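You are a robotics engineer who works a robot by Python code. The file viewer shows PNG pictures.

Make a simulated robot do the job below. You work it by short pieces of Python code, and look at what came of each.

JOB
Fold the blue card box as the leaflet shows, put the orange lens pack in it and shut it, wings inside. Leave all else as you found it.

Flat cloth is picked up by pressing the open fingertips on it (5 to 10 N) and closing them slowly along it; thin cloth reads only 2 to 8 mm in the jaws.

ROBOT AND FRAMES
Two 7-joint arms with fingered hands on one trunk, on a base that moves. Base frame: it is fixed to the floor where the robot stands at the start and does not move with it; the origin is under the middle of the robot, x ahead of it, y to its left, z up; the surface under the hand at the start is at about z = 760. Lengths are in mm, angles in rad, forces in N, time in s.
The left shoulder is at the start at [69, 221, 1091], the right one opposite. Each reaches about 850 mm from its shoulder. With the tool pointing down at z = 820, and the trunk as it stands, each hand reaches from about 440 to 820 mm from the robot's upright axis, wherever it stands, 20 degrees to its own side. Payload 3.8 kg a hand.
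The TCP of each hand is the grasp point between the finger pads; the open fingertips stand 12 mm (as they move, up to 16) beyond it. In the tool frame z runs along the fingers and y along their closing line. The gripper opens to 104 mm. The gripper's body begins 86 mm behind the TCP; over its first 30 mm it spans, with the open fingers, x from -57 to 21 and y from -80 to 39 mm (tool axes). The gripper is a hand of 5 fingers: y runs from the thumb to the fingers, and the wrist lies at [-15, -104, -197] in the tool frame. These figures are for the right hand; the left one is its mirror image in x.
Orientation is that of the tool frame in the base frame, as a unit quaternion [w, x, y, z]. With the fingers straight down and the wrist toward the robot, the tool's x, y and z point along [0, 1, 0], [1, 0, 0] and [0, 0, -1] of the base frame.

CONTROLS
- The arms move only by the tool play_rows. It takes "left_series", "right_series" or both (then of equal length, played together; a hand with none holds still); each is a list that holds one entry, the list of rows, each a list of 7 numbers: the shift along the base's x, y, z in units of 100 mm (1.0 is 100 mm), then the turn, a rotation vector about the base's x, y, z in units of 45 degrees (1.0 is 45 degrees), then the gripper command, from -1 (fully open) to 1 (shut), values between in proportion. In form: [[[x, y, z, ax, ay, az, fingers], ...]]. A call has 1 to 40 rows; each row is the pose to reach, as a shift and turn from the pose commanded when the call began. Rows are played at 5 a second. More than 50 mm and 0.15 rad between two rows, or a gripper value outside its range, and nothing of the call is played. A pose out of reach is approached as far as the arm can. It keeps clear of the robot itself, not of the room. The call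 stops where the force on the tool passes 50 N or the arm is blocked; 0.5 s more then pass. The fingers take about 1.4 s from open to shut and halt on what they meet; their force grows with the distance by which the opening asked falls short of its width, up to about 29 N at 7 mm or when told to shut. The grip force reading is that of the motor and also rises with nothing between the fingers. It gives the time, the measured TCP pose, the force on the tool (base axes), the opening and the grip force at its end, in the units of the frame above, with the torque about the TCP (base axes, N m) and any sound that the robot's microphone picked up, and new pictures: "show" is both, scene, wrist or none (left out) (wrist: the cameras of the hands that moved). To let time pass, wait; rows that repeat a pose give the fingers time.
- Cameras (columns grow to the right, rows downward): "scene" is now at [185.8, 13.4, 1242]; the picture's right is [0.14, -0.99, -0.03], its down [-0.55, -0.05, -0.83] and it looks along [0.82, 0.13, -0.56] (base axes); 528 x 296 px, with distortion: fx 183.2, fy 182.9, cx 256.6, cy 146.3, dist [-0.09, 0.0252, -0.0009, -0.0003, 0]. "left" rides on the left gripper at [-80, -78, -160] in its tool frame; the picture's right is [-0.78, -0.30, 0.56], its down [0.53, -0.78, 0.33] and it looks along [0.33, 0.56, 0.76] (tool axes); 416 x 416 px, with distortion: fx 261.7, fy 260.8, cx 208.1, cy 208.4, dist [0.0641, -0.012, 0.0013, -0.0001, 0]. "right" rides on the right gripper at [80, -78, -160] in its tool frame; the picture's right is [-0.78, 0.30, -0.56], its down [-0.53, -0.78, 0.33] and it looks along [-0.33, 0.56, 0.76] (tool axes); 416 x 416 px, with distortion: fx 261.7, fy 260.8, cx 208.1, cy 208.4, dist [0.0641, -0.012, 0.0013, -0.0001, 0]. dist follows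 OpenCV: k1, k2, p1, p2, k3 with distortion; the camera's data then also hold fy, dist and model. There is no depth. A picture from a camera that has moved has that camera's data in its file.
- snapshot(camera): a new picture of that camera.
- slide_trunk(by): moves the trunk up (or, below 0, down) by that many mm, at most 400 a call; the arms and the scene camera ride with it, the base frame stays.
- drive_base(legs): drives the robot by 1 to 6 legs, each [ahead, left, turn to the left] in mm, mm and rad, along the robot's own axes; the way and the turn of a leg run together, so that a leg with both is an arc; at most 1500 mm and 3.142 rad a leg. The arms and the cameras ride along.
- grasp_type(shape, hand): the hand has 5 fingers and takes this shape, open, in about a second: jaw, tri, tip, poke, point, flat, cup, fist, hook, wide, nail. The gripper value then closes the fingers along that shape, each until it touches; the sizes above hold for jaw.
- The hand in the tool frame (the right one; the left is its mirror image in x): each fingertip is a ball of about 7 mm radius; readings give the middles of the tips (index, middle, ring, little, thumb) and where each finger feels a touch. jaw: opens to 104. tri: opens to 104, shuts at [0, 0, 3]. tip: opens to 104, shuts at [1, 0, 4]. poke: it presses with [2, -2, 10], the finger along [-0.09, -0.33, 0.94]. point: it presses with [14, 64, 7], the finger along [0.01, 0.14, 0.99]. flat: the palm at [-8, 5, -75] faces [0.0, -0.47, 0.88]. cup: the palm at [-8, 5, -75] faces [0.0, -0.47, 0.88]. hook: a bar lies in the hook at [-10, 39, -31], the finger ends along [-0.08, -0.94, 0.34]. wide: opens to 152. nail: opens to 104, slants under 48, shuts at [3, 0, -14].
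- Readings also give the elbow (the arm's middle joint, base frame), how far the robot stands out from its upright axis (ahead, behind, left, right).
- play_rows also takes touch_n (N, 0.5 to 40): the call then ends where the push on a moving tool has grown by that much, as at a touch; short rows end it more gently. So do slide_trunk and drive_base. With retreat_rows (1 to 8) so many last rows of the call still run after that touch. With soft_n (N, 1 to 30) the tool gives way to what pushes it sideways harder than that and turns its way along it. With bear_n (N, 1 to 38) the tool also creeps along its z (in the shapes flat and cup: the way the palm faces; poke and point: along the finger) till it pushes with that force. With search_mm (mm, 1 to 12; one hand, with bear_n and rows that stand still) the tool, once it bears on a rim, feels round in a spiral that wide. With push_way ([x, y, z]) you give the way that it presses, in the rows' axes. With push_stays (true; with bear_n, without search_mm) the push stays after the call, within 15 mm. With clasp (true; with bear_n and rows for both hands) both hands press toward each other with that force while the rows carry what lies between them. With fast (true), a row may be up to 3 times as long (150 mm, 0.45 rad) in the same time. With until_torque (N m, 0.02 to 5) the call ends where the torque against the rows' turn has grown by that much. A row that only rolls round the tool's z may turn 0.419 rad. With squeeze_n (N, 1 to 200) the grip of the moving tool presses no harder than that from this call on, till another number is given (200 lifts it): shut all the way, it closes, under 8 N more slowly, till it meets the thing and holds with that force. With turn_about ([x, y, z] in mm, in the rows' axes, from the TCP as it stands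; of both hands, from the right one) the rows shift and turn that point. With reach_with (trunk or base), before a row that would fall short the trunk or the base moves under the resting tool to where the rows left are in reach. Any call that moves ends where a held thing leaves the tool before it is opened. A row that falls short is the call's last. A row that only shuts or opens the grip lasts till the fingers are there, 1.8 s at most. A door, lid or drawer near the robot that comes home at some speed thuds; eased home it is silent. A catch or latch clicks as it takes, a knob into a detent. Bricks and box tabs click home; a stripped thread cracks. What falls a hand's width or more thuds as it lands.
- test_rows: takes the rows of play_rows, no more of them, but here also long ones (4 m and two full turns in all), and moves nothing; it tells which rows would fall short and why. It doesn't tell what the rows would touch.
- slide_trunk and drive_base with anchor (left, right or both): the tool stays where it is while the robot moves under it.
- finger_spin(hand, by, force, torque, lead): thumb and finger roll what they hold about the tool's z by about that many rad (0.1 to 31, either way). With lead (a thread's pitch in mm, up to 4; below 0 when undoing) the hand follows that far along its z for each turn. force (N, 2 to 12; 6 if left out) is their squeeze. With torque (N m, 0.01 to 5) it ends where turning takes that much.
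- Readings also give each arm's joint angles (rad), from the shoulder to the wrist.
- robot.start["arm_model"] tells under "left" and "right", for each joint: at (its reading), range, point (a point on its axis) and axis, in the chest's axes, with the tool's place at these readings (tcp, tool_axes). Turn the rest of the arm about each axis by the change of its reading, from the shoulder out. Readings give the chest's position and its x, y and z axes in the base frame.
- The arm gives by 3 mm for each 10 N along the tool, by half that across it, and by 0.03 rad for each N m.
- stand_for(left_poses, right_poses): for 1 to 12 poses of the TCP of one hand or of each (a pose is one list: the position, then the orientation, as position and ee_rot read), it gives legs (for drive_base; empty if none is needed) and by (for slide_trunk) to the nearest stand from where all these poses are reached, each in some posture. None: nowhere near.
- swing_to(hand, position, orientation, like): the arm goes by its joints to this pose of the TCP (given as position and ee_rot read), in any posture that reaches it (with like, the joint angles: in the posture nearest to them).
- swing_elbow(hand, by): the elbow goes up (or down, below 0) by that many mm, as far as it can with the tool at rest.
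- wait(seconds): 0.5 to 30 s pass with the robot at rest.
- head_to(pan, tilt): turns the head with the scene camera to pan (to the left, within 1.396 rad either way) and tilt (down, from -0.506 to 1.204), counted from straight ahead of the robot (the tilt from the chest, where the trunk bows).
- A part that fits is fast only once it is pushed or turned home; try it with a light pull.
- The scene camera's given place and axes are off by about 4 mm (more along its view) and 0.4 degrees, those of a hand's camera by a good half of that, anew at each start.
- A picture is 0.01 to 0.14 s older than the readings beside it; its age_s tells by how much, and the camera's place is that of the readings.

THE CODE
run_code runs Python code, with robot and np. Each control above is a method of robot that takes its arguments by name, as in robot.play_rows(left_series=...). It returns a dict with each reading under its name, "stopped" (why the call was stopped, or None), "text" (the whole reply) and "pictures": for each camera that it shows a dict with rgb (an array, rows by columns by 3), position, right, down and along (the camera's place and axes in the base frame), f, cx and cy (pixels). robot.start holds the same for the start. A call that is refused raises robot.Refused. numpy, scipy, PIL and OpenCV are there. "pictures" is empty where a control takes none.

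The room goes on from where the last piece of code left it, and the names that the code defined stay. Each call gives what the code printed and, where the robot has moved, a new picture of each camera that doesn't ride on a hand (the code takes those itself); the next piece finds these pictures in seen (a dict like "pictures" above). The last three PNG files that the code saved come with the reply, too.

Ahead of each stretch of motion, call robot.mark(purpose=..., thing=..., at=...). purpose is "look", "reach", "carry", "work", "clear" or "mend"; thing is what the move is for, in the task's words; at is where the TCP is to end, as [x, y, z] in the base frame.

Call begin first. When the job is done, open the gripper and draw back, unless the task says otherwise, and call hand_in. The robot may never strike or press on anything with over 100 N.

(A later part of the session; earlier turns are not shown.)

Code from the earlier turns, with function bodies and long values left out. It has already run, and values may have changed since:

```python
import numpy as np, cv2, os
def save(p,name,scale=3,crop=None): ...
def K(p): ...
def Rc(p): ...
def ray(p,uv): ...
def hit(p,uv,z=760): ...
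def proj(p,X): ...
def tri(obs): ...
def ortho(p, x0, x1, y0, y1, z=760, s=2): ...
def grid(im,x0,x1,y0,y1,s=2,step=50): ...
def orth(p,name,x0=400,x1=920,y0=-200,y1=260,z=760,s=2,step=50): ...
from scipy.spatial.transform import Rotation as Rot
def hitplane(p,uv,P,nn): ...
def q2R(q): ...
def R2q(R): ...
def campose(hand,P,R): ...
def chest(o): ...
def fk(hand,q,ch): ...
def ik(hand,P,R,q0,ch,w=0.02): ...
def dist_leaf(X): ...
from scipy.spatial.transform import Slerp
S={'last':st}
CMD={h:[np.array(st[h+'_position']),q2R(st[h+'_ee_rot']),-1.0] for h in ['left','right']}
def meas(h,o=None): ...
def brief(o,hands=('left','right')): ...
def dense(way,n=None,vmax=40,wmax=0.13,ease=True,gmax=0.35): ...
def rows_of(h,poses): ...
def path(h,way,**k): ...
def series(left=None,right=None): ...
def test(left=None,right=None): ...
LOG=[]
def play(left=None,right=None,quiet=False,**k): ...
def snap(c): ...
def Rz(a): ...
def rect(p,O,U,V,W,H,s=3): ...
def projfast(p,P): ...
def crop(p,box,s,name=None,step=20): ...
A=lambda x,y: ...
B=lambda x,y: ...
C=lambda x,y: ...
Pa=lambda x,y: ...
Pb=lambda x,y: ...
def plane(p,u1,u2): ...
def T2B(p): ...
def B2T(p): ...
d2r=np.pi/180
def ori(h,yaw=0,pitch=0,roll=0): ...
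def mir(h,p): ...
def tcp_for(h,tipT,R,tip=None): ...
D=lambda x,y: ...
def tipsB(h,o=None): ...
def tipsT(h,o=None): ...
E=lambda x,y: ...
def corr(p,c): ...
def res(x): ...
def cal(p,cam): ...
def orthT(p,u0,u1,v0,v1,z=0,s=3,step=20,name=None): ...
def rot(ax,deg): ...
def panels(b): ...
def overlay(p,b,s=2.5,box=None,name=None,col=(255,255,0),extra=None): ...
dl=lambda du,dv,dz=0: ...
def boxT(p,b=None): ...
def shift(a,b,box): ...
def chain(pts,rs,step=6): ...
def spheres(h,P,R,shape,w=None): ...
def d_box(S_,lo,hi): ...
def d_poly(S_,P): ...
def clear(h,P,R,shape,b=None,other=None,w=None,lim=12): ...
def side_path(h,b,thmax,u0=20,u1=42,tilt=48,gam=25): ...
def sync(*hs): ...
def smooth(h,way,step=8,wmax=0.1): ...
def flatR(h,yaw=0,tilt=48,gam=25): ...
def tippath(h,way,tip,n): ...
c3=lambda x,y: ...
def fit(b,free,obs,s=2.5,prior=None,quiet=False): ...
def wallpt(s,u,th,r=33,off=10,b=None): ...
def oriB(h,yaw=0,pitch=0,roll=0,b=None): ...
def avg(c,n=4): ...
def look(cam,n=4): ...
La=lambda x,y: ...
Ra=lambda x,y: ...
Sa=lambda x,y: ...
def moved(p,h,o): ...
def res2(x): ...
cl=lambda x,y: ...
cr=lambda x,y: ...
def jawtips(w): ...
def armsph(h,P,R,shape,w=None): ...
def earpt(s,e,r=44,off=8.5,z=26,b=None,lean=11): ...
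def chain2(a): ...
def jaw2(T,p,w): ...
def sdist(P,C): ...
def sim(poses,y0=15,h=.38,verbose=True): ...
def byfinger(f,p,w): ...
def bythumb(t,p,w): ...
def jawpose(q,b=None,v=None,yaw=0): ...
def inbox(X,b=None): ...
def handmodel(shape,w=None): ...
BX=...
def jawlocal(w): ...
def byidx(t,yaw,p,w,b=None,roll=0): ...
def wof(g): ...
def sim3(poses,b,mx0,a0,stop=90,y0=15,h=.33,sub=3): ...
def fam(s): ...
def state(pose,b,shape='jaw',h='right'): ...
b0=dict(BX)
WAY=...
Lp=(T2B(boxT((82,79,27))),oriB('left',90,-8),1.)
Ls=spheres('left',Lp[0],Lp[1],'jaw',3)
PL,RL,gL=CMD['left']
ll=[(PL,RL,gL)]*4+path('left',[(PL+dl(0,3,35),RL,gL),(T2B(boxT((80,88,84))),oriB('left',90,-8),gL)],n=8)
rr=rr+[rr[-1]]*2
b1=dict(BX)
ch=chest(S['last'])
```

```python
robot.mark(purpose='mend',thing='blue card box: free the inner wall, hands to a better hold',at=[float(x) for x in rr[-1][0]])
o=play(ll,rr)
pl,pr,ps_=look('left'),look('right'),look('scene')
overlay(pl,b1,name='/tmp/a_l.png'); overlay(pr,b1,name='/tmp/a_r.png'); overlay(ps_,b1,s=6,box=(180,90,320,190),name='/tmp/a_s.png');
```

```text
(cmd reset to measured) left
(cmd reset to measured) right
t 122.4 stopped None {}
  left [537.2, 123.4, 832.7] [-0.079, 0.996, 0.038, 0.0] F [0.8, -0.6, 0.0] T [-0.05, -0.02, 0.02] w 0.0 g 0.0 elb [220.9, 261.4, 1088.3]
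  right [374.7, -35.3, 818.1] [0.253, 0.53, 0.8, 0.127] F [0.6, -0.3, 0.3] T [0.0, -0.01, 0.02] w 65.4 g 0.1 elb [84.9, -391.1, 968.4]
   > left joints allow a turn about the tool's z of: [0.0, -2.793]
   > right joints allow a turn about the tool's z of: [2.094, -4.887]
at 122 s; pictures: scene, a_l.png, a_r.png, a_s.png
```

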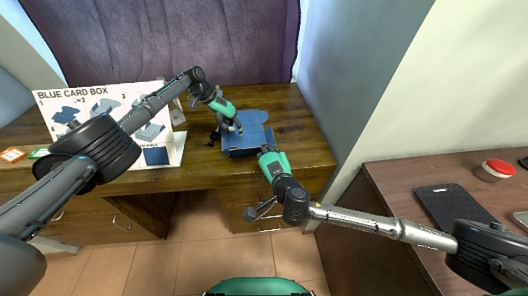

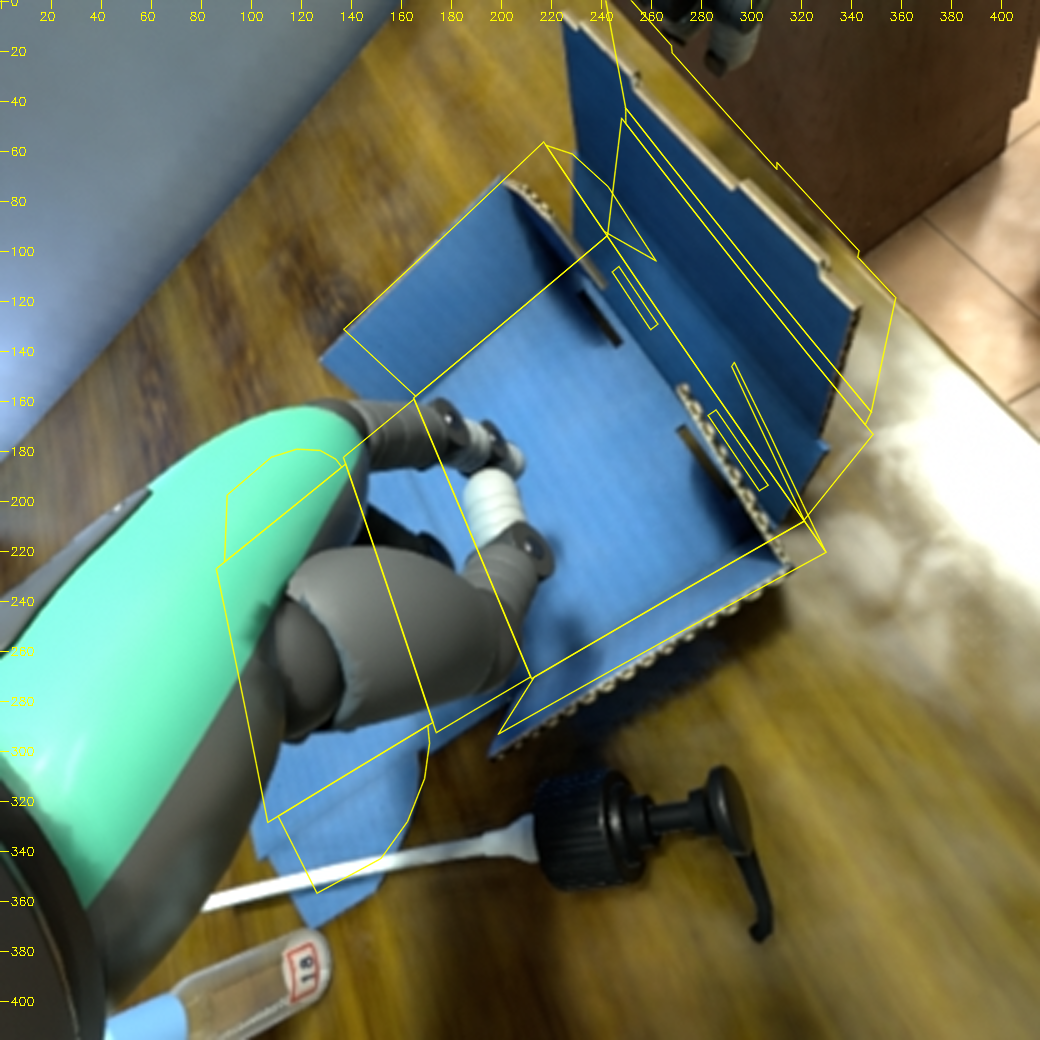

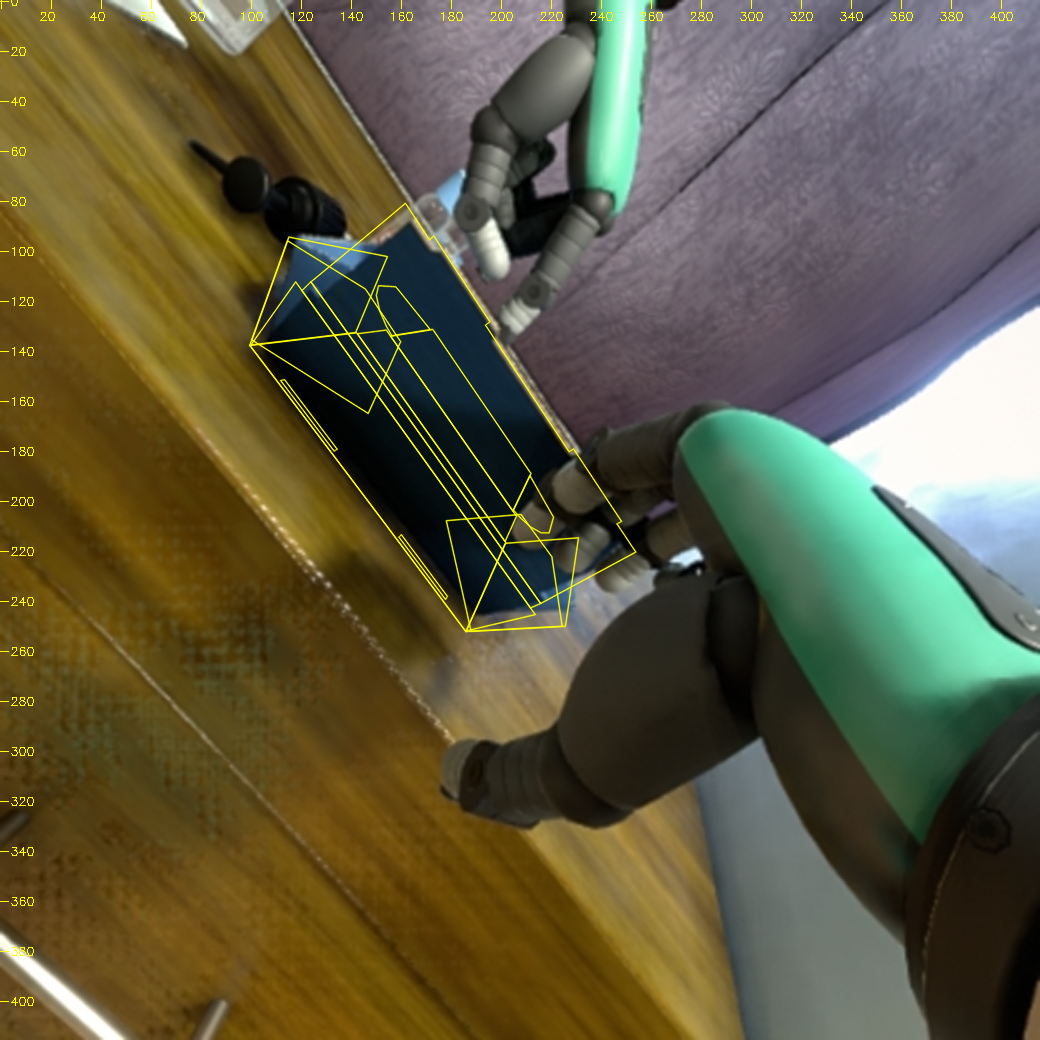

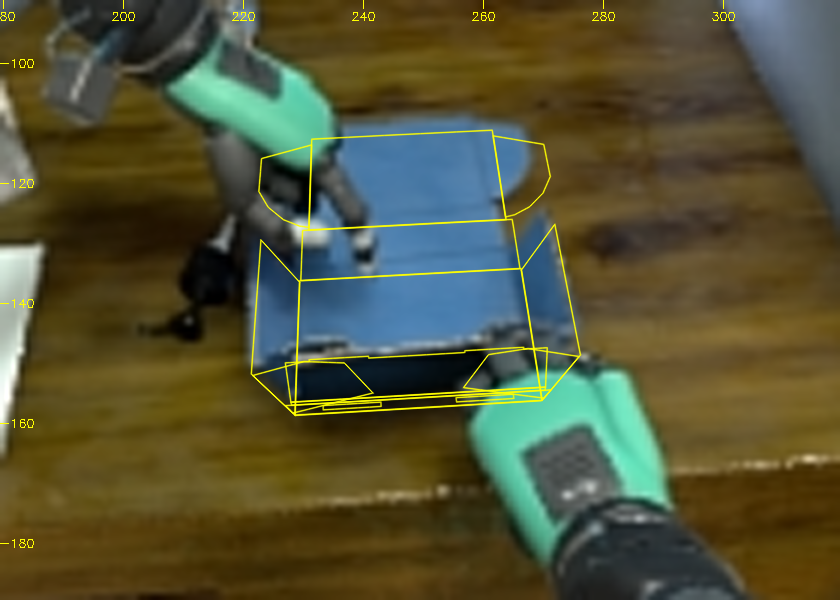

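```python
print('R planned',B2T(rr[-1][0]),'meas',B2T(meas('right')[0]),(meas('right')[1]*rr[-1][1].inv()).as_rotvec()/d2r)
print('L planned',B2T(ll[-1][0]),'meas',B2T(meas('left')[0]),(meas('left')[1]*ll[-1][1].inv()).as_rotvec()/d2r)
obs=[(pl,'sR',2,(320,360)),(pl,'sR',3,(500,178)),(pl,'sL',2,(492,754)),(pl,'sL',3,(790,566)),(pl,'slotR',1,(617,345)),(pl,'slotL',1,(678,430)),
(pl,'i',2,(858,310)),(pl,'i',11,(563,16)),(pl,'f',2,(829,447)),(pl,'eL',3,(683,387)),(pl,'eR',3,(603,286)),(pl,'wL',2,(316,927)),(pl,'l',2,(258,860)),
(pr,'f',1,(268,338)),(pr,'f',0,(467,615)),(pr,'i',2,(413,224)),(pr,'sL',3,(290,238))]
b2=fit(b1,['u','v','yaw','sL','sR','eL','eR','f','t','i'],obs,prior={'t':10,'i':10})
overlay(pl,b2,name='/tmp/a_l.png'); overlay(pr,b2,name='/tmp/a_r.png'); overlay(ps_,b2,s=6,box=(180,90,320,190),name='/tmp/a_s.png');
print(B2T(hit(pl,np.array([290,965])/2.5,762)), panels(b2)['wL'].round())
```

```text
R planned [-34.76027671 -33.13729176  66.40385535] meas [-33.2786821  -31.72742217  58.1       ] [-0.84915957  0.44473577 -0.48446242]
L planned [145.02242187 107.65443304  84.        ] meas [145.24048999 108.71062537  72.7       ] [ 1.07958346 -0.26506867  0.21511241]
{'u': 76.1, 'v': 20.3, 'yaw': 0.8, 'sL': 62.4, 'sR': 84.0, 'eL': 84.3, 'eR': 85.6, 'f': 57.3, 't': 4.3, 'i': 11.6} res [0.4, 8.4, 6.5, 4.6, -3.6, 1.9, 1.0, -0.2, 0.6, 2.3, -0.4, 1.0, -0.5, -1.0, -0.2, -3.9, 1.1, -0.1, 0.5, 1.1, -0.9, -0.9, -2.5, 0.3, 0.2, -1.0, -1.0, 4.0, 3.3, 0.5, 0.6, -1.7, 4.5, 1.8]
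[348.84409858 145.3927407    2.        ] [[250.  95.   2.]
 [348.  97.   2.]
 [334. 135.   2.]
 [294. 135.   2.]
 [275. 126.   2.]
 [260. 114.   2.]
 [252. 102.   2.]]
at 122 s; pictures: a_l.png, a_r.png, a_s.png
```

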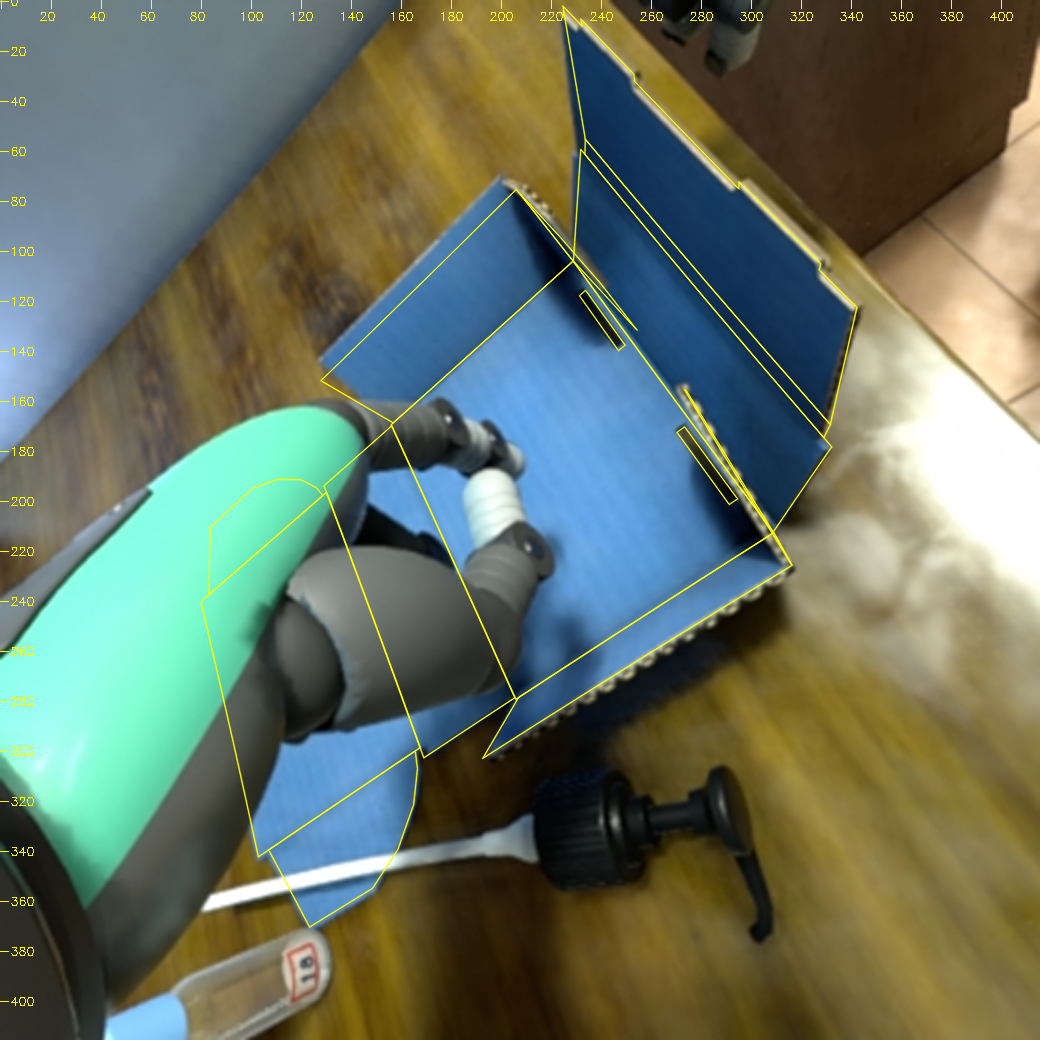

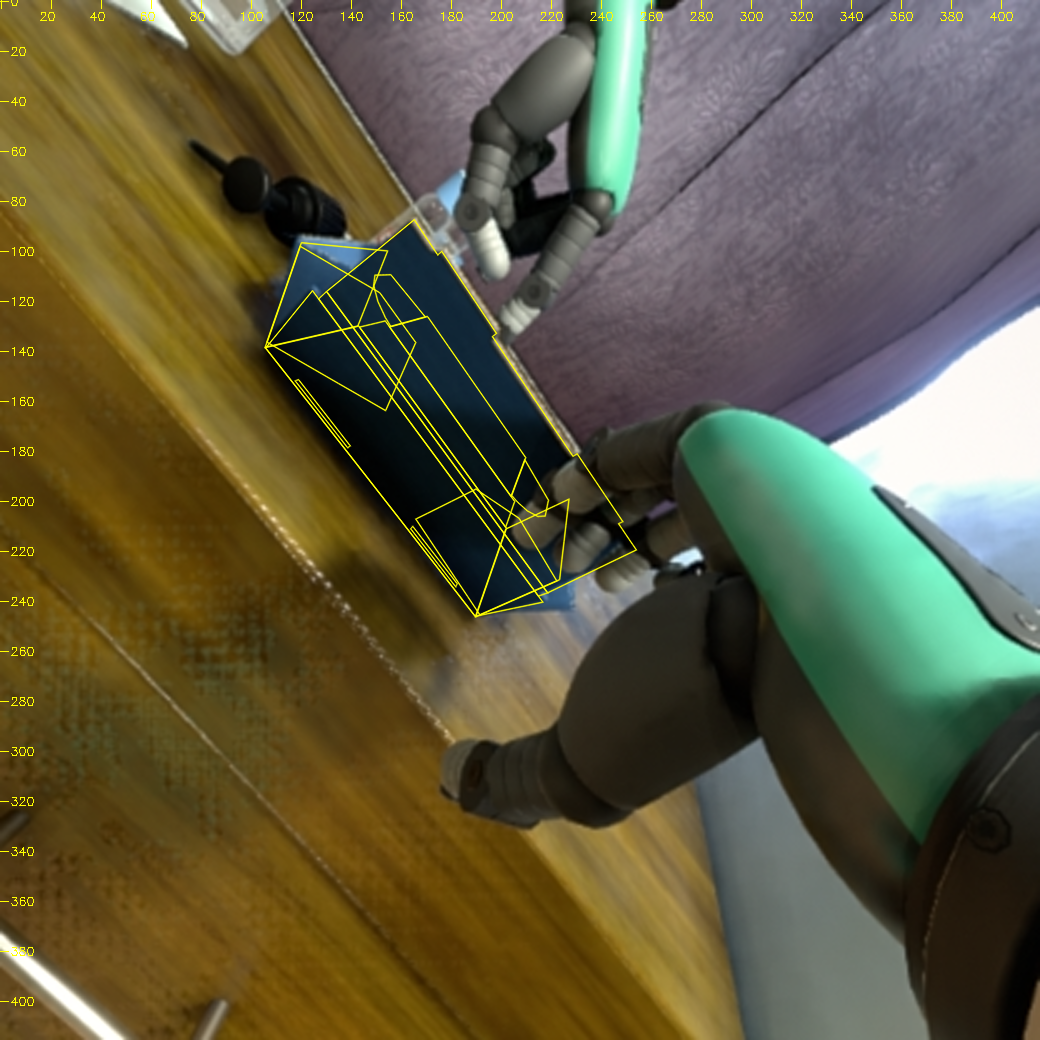

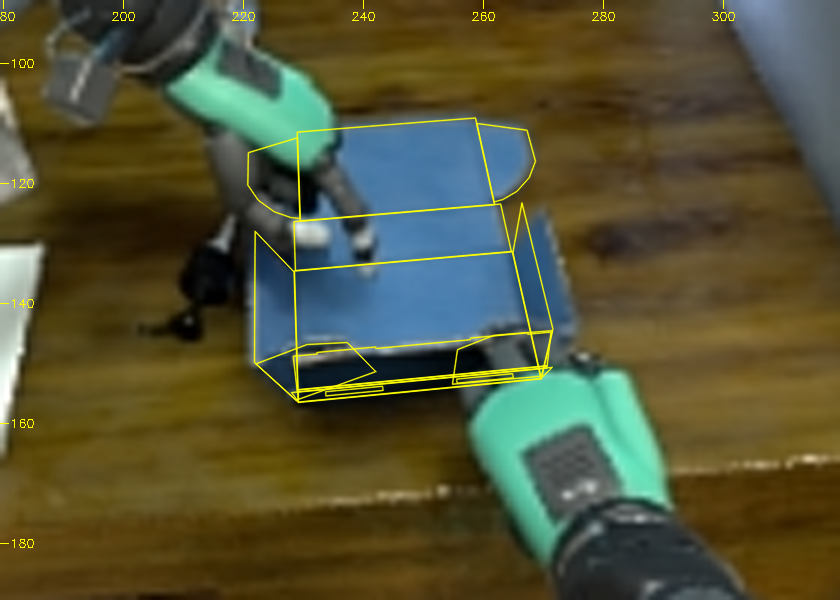

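```python
obs2=[x for x in obs if x[1]!='eR']+[(pr,'sR',3,(573,608))]
b2=fit(b1,['u','v','yaw','sL','sR','eL','f','t','i'],obs2,prior={'t':10,'i':10})
BX=dict(b2); BX.update(eR=85,sR=min(BX['sR'],63))
print(clear('left',*meas('left'),'jaw',BX,None,104))
robot.mark(purpose='reach',thing='blue card box: left side wall',at=[float(x) for x in T2B(boxT((82,79,27)))])
o=robot.drive_base(legs=[[60,0,0]],anchor='both'); S['last']=o; LOG.append(o); brief(o); print(o['robot x, y, heading'] if 'robot x, y, heading' in o else o['text'][-300:])
o=robot.grasp_type(shape='jaw',hand='left'); S['last']=o; LOG.append(o); brief(o,['left'])
CMD['left'][2]=-1; sync('left','right')
pl,pr,ps_=look('left'),look('right'),look('scene')
overlay(pl,BX,name='/tmp/a_l.png'); overlay(pr,BX,name='/tmp/a_r.png'); overlay(ps_,BX,s=6,box=(180,100,320,200),name='/tmp/a_s.png');
```

```text
{'u': 76.5, 'v': 20.3, 'yaw': 1.0, 'sL': 62.4, 'sR': 63.3, 'eL': 84.0, 'eR': 81, 'f': 57.0, 't': 4.5, 'i': 11.7} res [-0.8, 0.9, 2.0, -1.0, -3.6, 2.2, 0.7, -0.1, 0.3, 2.6, -0.6, 1.2, -0.4, -1.1, -0.4, -3.5, 1.1, -0.1, 0.5, 1.1, -2.4, 0.8, 0.2, -0.4, -0.9, 4.0, 3.4, 0.3, 0.4, -1.5, 4.6, 1.9, -1.2, 0.5]

t 124.4 stopped None {}
  left [536.6, 122.7, 833.8] [-0.081, 0.996, 0.039, -0.002] F [-0.2, -0.8, 0.2] T [0.0, 0.01, -0.01] w 0.0 g 0.0 elb [249.7, 337.8, 1062.1]
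  right [376.1, -35.5, 819.7] [0.253, 0.53, 0.8, 0.127] F [0.2, -0.4, 0.8] T [0.0, 0.01, -0.01] w 65.4 g 0.0 elb [117.9, -397.6, 965.9]
[-40.3, -1.2, 0.002]
t 125.3 stopped None {}
  left [536.7, 122.7, 833.7] [-0.081, 0.996, 0.039, -0.002] F [0.2, 0.6, -0.2] T [-0.01, -0.03, -0.02] w 92.1 g 0.1 elb [249.7, 337.8, 1062.1]
at 126 s; pictures: scene, a_l.png, a_r.png, a_s.png
```

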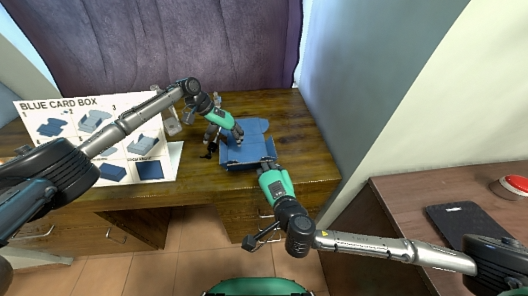

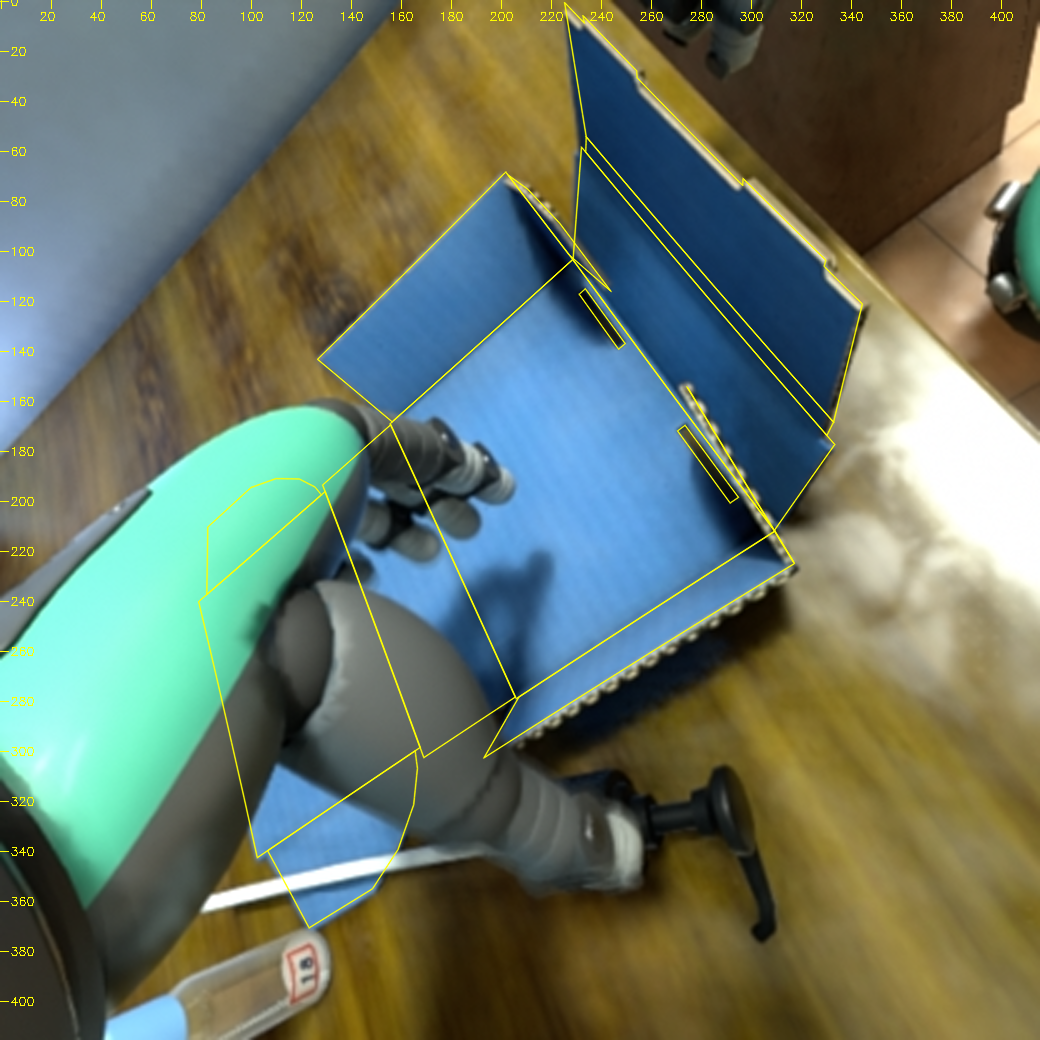

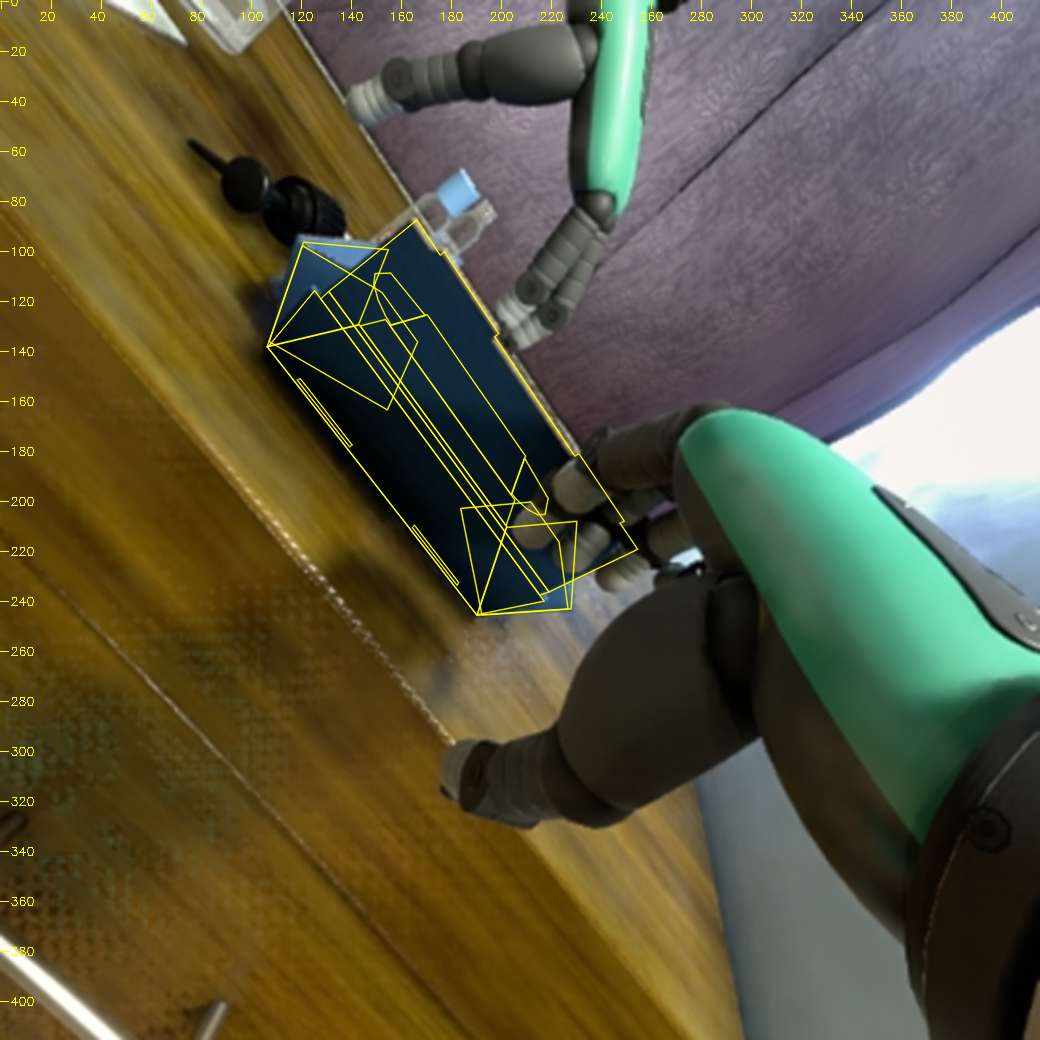

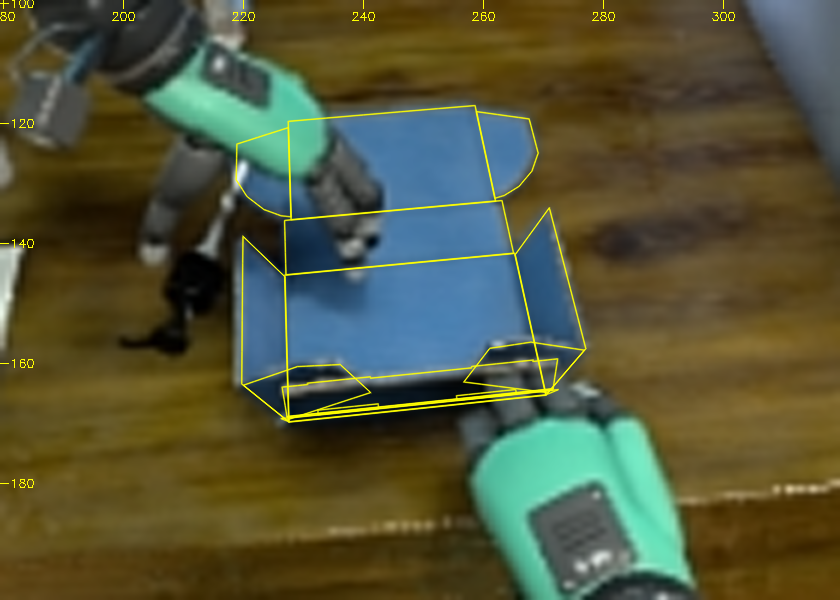

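```python
gw=lambda w:1-2*w/104.
def Lpose(t,p,w,b=None,yaw=90): return (T2B(boxT(t,b)),oriB('left',yaw,p,b=b),gw(w))
ll=path('left',[Lpose((73,90,58),-8,40),Lpose((74,89,45),-9,28),Lpose((76,82,28),-13,17),Lpose((76,77,23),-15,0)],n=13)
pump=np.array([[170,157,17,19],[195,155,17,19],[140,163,13,13]],float)
for x in ll[3:]:
    sp=spheres('left',x[0],x[1],'jaw',wof(x[2])); t=sp['t']
    print(inbox(t[-1,:3]),round(wof(x[2])),'pump',round((np.linalg.norm(t[:,None,:3]-pump[None,:,:3],axis=2)-t[:,None,3]-pump[None,:,3]).min()),clear('left',x[0],x[1],'jaw',BX,None,wof(x[2])))
print(B2T(tri([(pl,np.array([592,830])/2.5),(pr,np.array([295,205])/2.5)])[0]))
test(ll);
```

```text
[ 72.3 131.9  70.3] 75 pump 32 
[ 72.4 127.9  67.2] 66 pump 30 
[ 72.6 123.9  64.1] 57 pump 28 
[ 72.8 120.   61.2] 47 pump 26 
[ 73.1 115.7  57. ] 38 pump 24 t-pump:10.0
[ 73.9 110.5  47. ] 29 pump 19 t-pump:0.6 t-sL:3.7
[ 75.4 101.   34. ] 20 pump 17 t-sL:-7.2 t-pump:4.4
[76.  92.7 26.9] 11 pump 22 t-sL:-8.2 t-pump:11.0
[76.  86.6 24.1] 4 pump 27 t-sL:-5.4 i-sL:5.6 m-sL:5.6 i-table:11.0 m-table:11.0
[76.  83.8 22.8] 0 pump 29 t-sL:-3.5 i-sL:4.7 m-sL:4.7 i-table:10.5 m-table:10.5
[177.05366023 159.84288571  19.24477164]
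every row is in reach
left fingertips at the last pose, as now bent (base frame): [[545.0, 58.0, 767.0], [562.0, 59.0, 765.0], [578.0, 60.0, 769.0], [593.0, 61.0, 787.0], [536.0, 171.0, 797.0]]
at 126 s; pictures: scene
```

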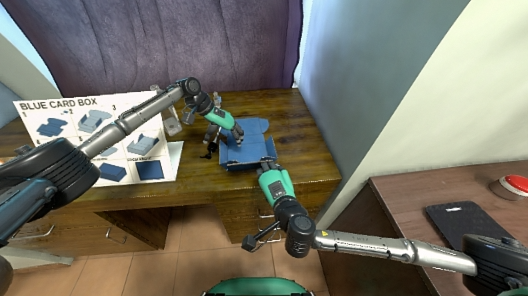

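```python
robot.mark(purpose='reach',thing='blue card box: left side wall',at=[float(x) for x in ll[-1][0]])
o=play(ll+[ll[-1]],None,squeeze_n=20)
print(inbox(tipsT('left')))
pl,pr,ps_=look('left'),look('right'),look('scene')
b3=dict(BX); b3['sL']=90
overlay(pl,b3,name='/tmp/a_l.png'); overlay(pr,b3,name='/tmp/a_r.png'); overlay(ps_,b3,s=6,box=(180,100,320,200),name='/tmp/a_s.png');
```

```text
t 129.1 stopped None {}
  left [543.2, 114.2, 782.3] [-0.129, 0.99, 0.061, -0.01] F [0.2, -0.1, 0.0] T [-0.03, -0.05, -0.05] w 7.7 g 20.4 elb [258.7, 308.2, 1053.5]
   > left_touch: [[-6.1, -0.7, 4.0], [11.4, -1.5, 4.3], [27.4, -2.3, 3.1], -, [-0.7, -5.8, -1.3]]
   > left joints allow a turn about the tool's z of: [0.349, -2.793]
[[ 69.4  75.3  18.6]
 [ 86.   73.6  19.5]
 [103.3  74.8  20.1]
 [116.7  70.3  32.4]
 [ 73.4  89.   25.2]]
at 129 s; pictures: scene, a_l.png, a_r.png, a_s.png
```

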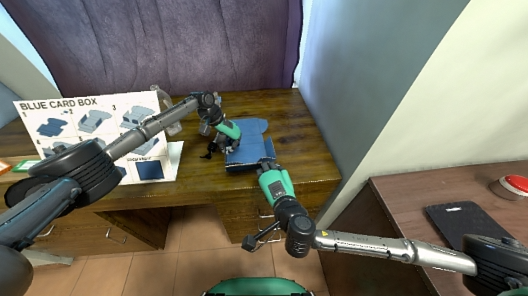

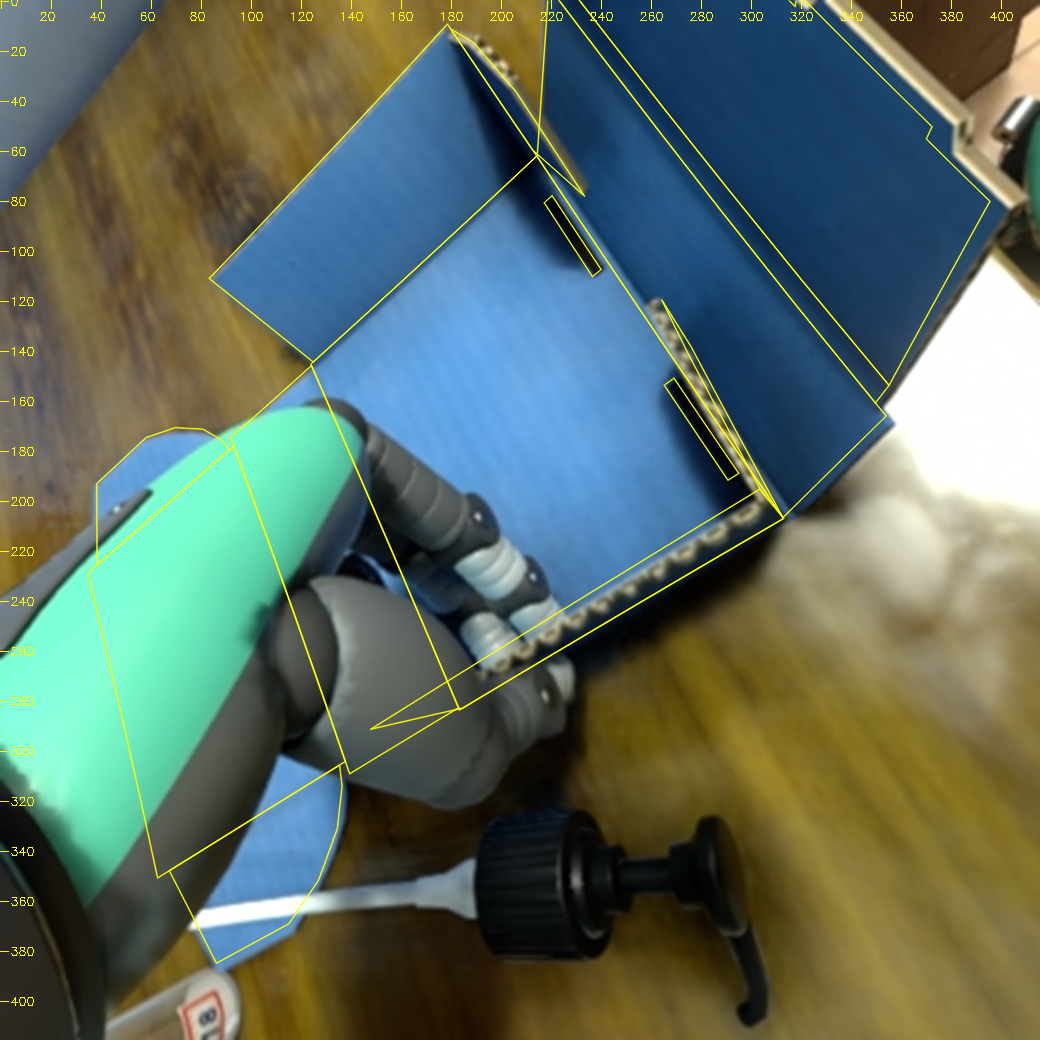

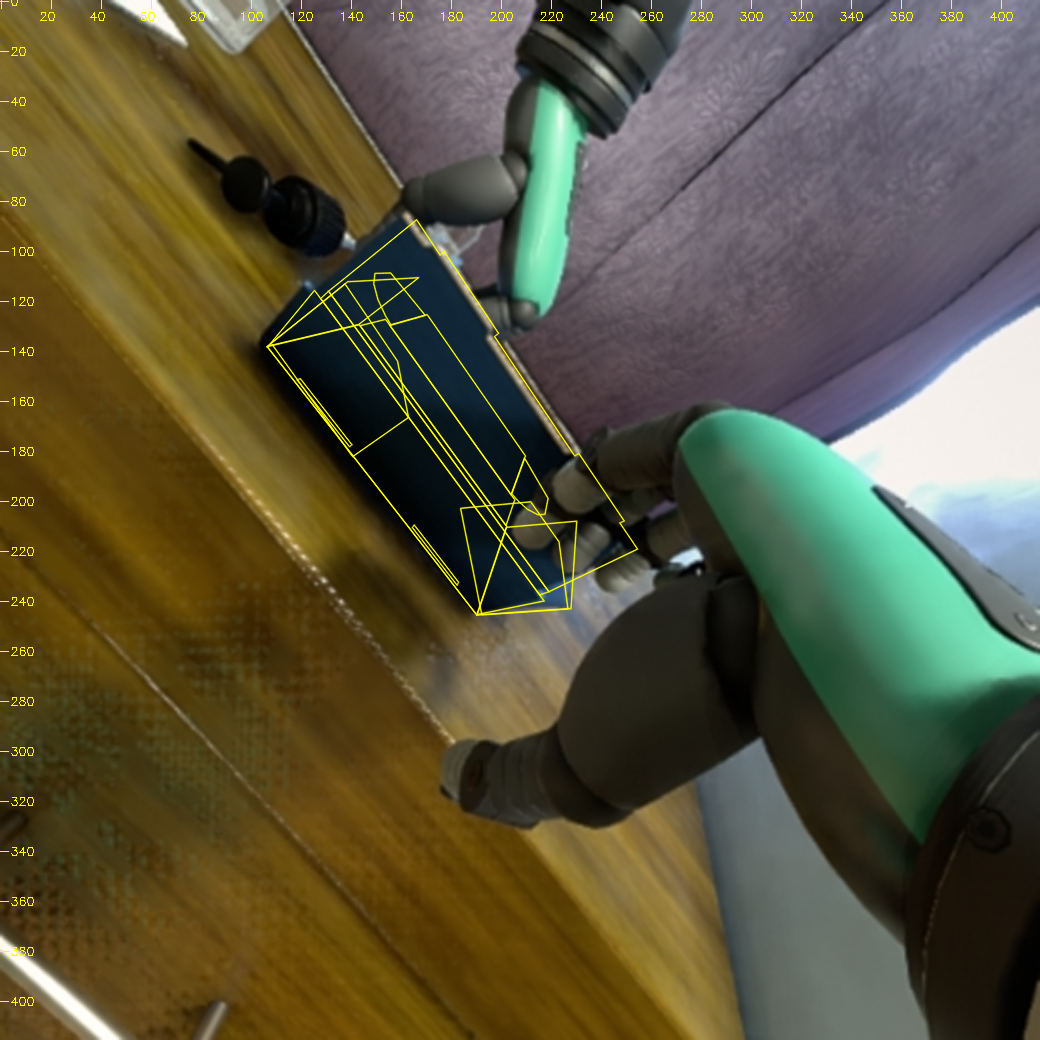

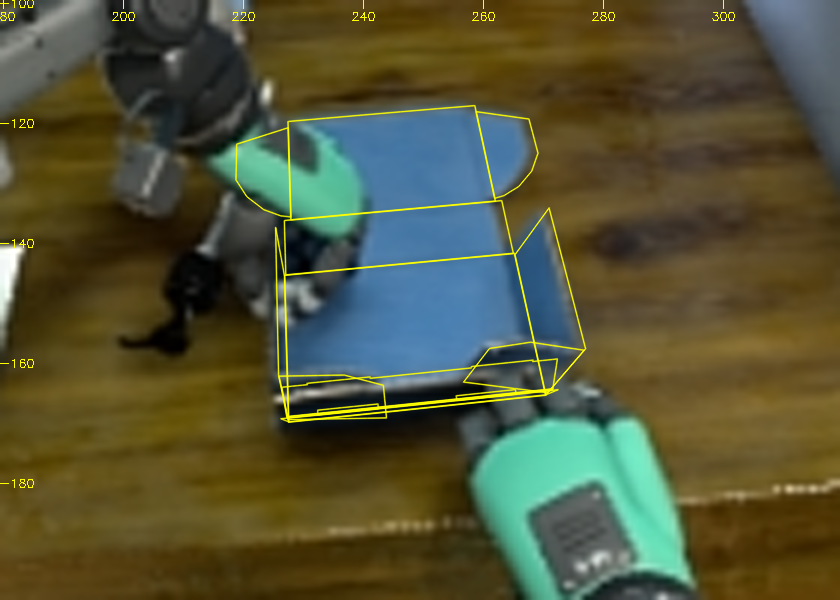

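```python
obs=[(pl,'sR',2,(210,277)),(pl,'sR',3,(448,27)),(pl,'slotR',1,(593,277)),(pl,'slotL',1,(662,378)),(pl,'slotL',2,(727,482)),(pl,'base',1,(308,362)),(pl,'f',2,(892,427)),(pl,'i',2,(1022,205)),(pl,'sL',3,(767,500)),(pl,'sL',(2,3),(550,640)),(pl,'eL',3,(655,303)),(pl,'wL',2,(222,968)),
(pr,'f',1,(262,342)),(pr,'f',0,(467,615)),(pr,'i',2,(405,212)),(pr,'sR',3,(570,608))]
b3=fit(b3,['u','v','yaw','sL','sR','eL','f','t','i'],obs,prior={'t':10,'i':10})
overlay(pl,b3,name='/tmp/a_l.png'); print(inbox(tipsT('left'),b3))
crop(pl,(240,90,330,220),8,'/tmp/c.png');
```

```text
{'u': 76.7, 'v': 22.1, 'yaw': 0.8, 'sL': 87.8, 'sR': 61.2, 'eL': 86.1, 'eR': 85, 'f': 56.3, 't': 1.8, 'i': 11.8} res [0.5, 0.8, 0.7, -0.2, 0.6, 1.4, 1.7, 4.9, 1.1, 1.6, 1.6, 1.8, -0.1, -1.2, -0.3, -1.4, -0.1, 1.7, 2.1, 0.8, 3.3, -2.5, -0.8, 1.3, 0.6, 3.0, -1.2, 1.1, 1.7, -0.3, 0.3]
[[ 68.9  73.7  18.6]
 [ 85.5  72.1  19.5]
 [102.8  73.4  20.1]
 [116.3  68.9  32.4]
 [ 72.8  87.5  25.2]]
at 129 s; pictures: a_l.png, c.png
```

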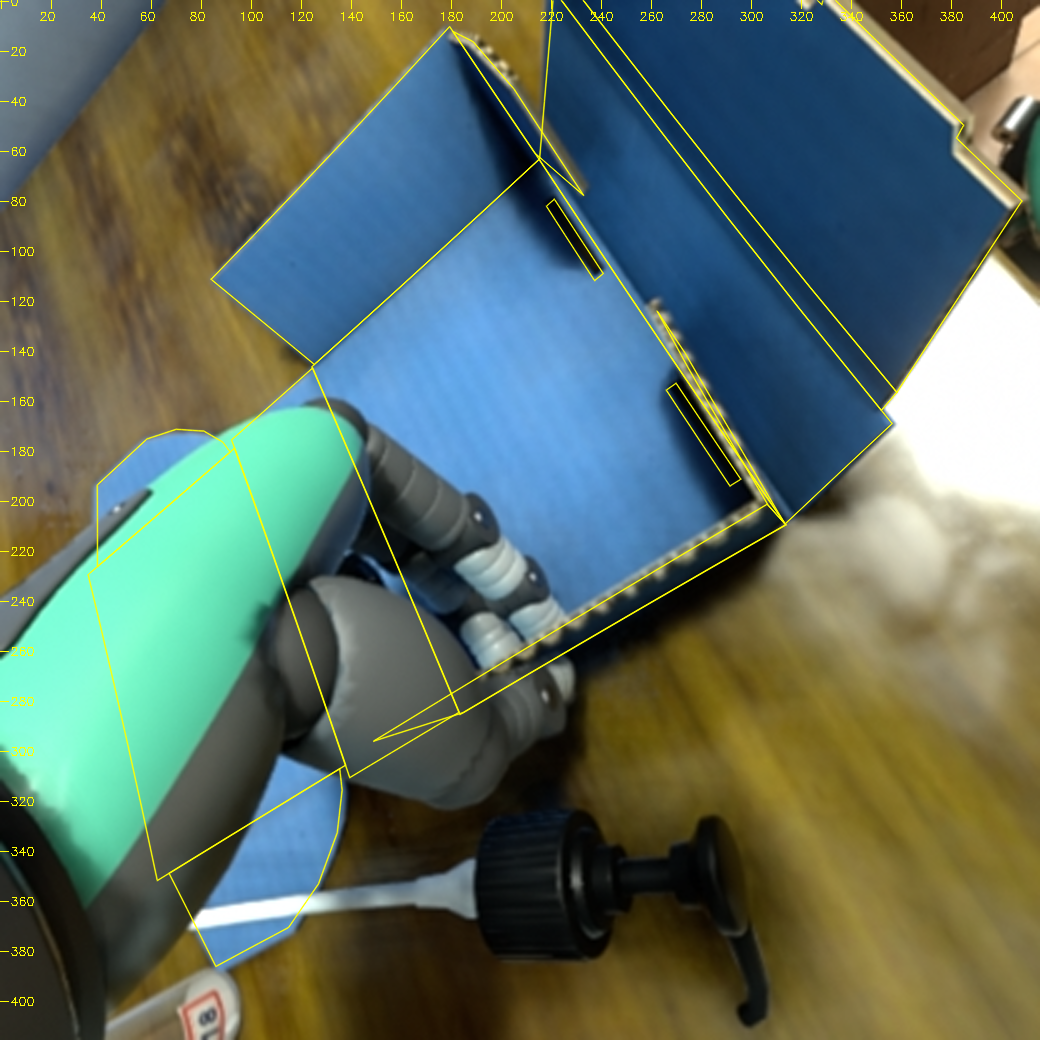

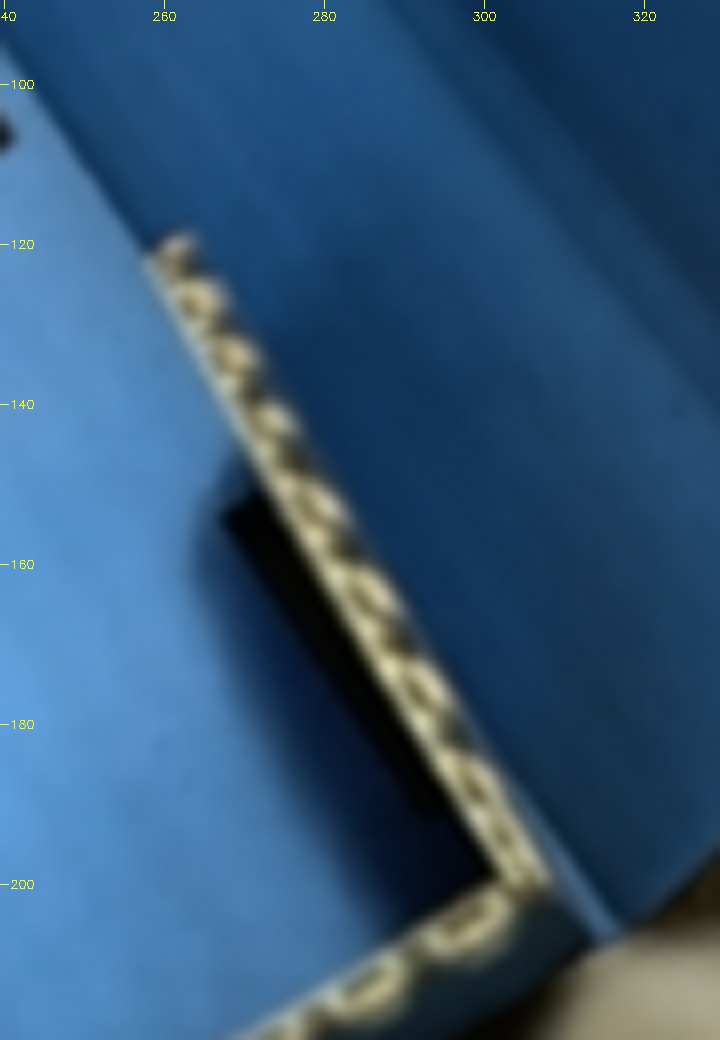

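```python
BX=dict(b3); bA=dict(BX); bB=dict(BX); bB.update(u=BX['u']-45,v=BX['v']-10)
def lerpb(a,b,s): 
    c=dict(a); c.update({k:a[k]+(b[k]-a[k])*s for k in ('u','v','yaw')}); return c
PR,RR,gR=CMD['right']; i0=inbox(B2T(PR+RR.apply(handmodel('jaw',66)['i'][-1,:3]))); print(i0, inbox(tipsT('right')))
W1=[((-46,-40,81),20,31,66,-18),((-12,-45,87),30,33,69,-22),((8,-47,87),38,35,72,-25),((21,-47,84),45,37,73,-25),((32,-45,77),51,38,72,-25)]
rel=path('right',[byidx(t,yw,p,w,b=bA,roll=ro) for t,yw,p,w,ro in W1],n=16)
ss=np.clip((np.arange(1,17))/10,0,1); ss=ss*ss*(3-2*ss)
sh=dl(-45,-10,0)
rr=[(P+sh*s,R,g) for (P,R,g),s in zip(rel,ss)]
PL,RL,gL=CMD['left']; RL2=oriB('left',90,-19,b=dict(BX,yaw=1.0)); slp=Slerp([0,1],Rot.concatenate([RL,RL2]))
ll=[(PL+sh*s+dl(0,0,-1.5)*np.clip((k-7)/4,0,1),slp(s),1.) for k,s in enumerate(ss)]
for k in range(1,16,2):
    b=lerpb(bA,bB,ss[k]); b['sL']=90; tx,bb=state(rr[k],b)
    print(k,B2T(rr[k][0]).round(),tx,'||',clear('right',rr[k][0],rr[k][1],'jaw',None,armsph('left',ll[k][0],ll[k][1],'jaw',3),wof(rr[k][2])))
test(ll,rr);
```

```text
[-75.3 -35.2  72.6] [[ -76.5  -35.    72.4]
 [ -71.8  -50.    78.7]
 [ -70.5  -64.7   84.5]
 [ -72.6  -78.2  100.9]
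 [-141.4  -65.5   36.6]]
1 [-22. -37.  63.] free | thumb [-125.2  -71.5   41.5] sR 63 || 
3 [-11. -46.  68.] f63 psi87 by r[-1] r=42 v=-69 others i:9 m:3 l:11 | thumb [-100.9  -81.7   45.9] sR 63 || 
5 [ -4. -55.  70.] f72 psi104 by r[-1] r=42 v=-71 others i:7 m:2 l:13 | thumb [-78.2 -91.6  47.8] sR 63 || 
7 [  4. -63.  72.] f79 psi117 by r[-1] r=46 v=-71 others i:5 m:1 l:17 | thumb [ -56.3 -100.9   48.7] sR 63 || 
9 [ 16. -68.  71.] f85 psi126 by m[-1] r=39 v=-59 others i:3 r:1 l:20 | thumb [ -37.1 -108.5   47.1] sR 63 || 
11 [ 30. -71.  68.] f90 psi135 by m[-1] r=41 v=-58 others i:2 r:3 l:22 | thumb [ -19.4 -113.2   43.4] sR 63 || 
13 [ 44. -71.  63.] f90 psi148 by i[-1] r=32 v=-46 others m:0 r:8 l:25 | thumb [  -1.5 -115.1   37.9] sR 63 || 
15 [ 54. -70.  59.] f90 psi159 by i[-1] r=34 v=-45 others m:2 r:12 l:29 | thumb [  10.1 -114.9   33.4] sR 63 || 
every row is in reach
left fingertips at the last pose, as now bent (base frame): [[490.0, 98.0, 779.0], [510.0, 99.0, 780.0], [527.0, 101.0, 782.0], [542.0, 98.0, 793.0], [497.0, 110.0, 784.0]]
right fingertips at the last pose, as now bent (base frame): [[471.0, -29.0, 835.0], [484.0, -37.0, 843.0], [495.0, -45.0, 851.0], [500.0, -56.0, 869.0], [459.0, -97.0, 793.0]]
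at 129 s; pictures: scene
```

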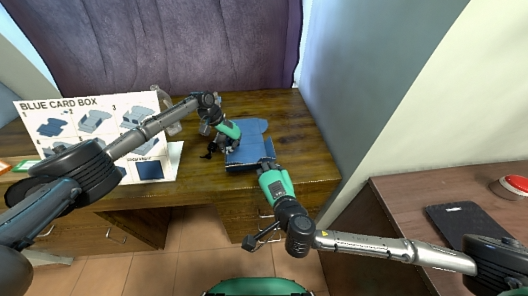

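```python
W1=[((-46,-34,77),19,31,66,-18),((-12,-37,84),28,33,69,-22),((8,-42,85),37,35,72,-25),((21,-46,83),45,37,73,-25),((32,-45,77),51,38,72,-25)]
rel=path('right',[byidx(t,yw,p,w,b=bA,roll=ro) for t,yw,p,w,ro in W1],n=16)
rr=[(P+sh*s,R,g) for (P,R,g),s in zip(rel,ss)]
robot.mark(purpose='work',thing='blue card box: front wall up, inner wall over',at=[float(x) for x in rr[-1][0]])
o=play(ll,rr,squeeze_n=28)
BX=dict(bB); BX.update(sL=90,f=90,t=34,i=34,eL=90,eR=95)
print(inbox(tipsT('left')),inbox(tipsT('right')))
def views(b=None,sb=(190,120,330,220)):
    global pl,pr,ps_
    pl,pr,ps_=look('left'),look('right'),look('scene')
    overlay(pl,b,name='/tmp/a_l.png'); overlay(pr,b,name='/tmp/a_r.png'); overlay(ps_,b,s=6,box=sb,name='/tmp/a_s.png')
views(BX)
```

```text
t 132.9 stopped None {}
  left [499.4, 98.8, 783.5] [-0.158, 0.985, 0.063, -0.011] F [1.1, 1.3, 5.7] T [-0.38, -0.06, 0.14] w 0.2 g 28.6 elb [246.4, 330.8, 1046.2]
  right [464.7, -64.5, 820.1] [0.286, 0.188, 0.906, 0.25] F [-2.3, -0.8, 3.1] T [0.15, -0.13, 0.08] w 73.0 g 0.0 elb [104.3, -441.3, 1000.4]
   > left_touch: [[-6.3, -2.5, 5.4], [5.2, -3.8, 8.9], -, -, [-1.0, -7.9, 1.1]]
   > right_touch: [-, [-14.0, 42.5, 10.9], -, -, -]
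   > left joints allow a turn about the tool's z of: [0.698, -2.269]
   > right joints allow a turn about the tool's z of: [2.443, -4.363]
[[ 69.   74.4  18.5]
 [ 82.7  75.7  21.4]
 [101.1  79.4  27.3]
 [116.5  70.4  33.8]
 [ 72.2  87.   25.5]] [[  31.4  -44.8   78.7]
 [  42.8  -55.6   87.2]
 [  53.2  -64.3   97. ]
 [  55.1  -75.2  111.9]
 [   9.3 -116.    33. ]]
at 133 s; pictures: scene, a_l.png, a_r.png, a_s.png
```

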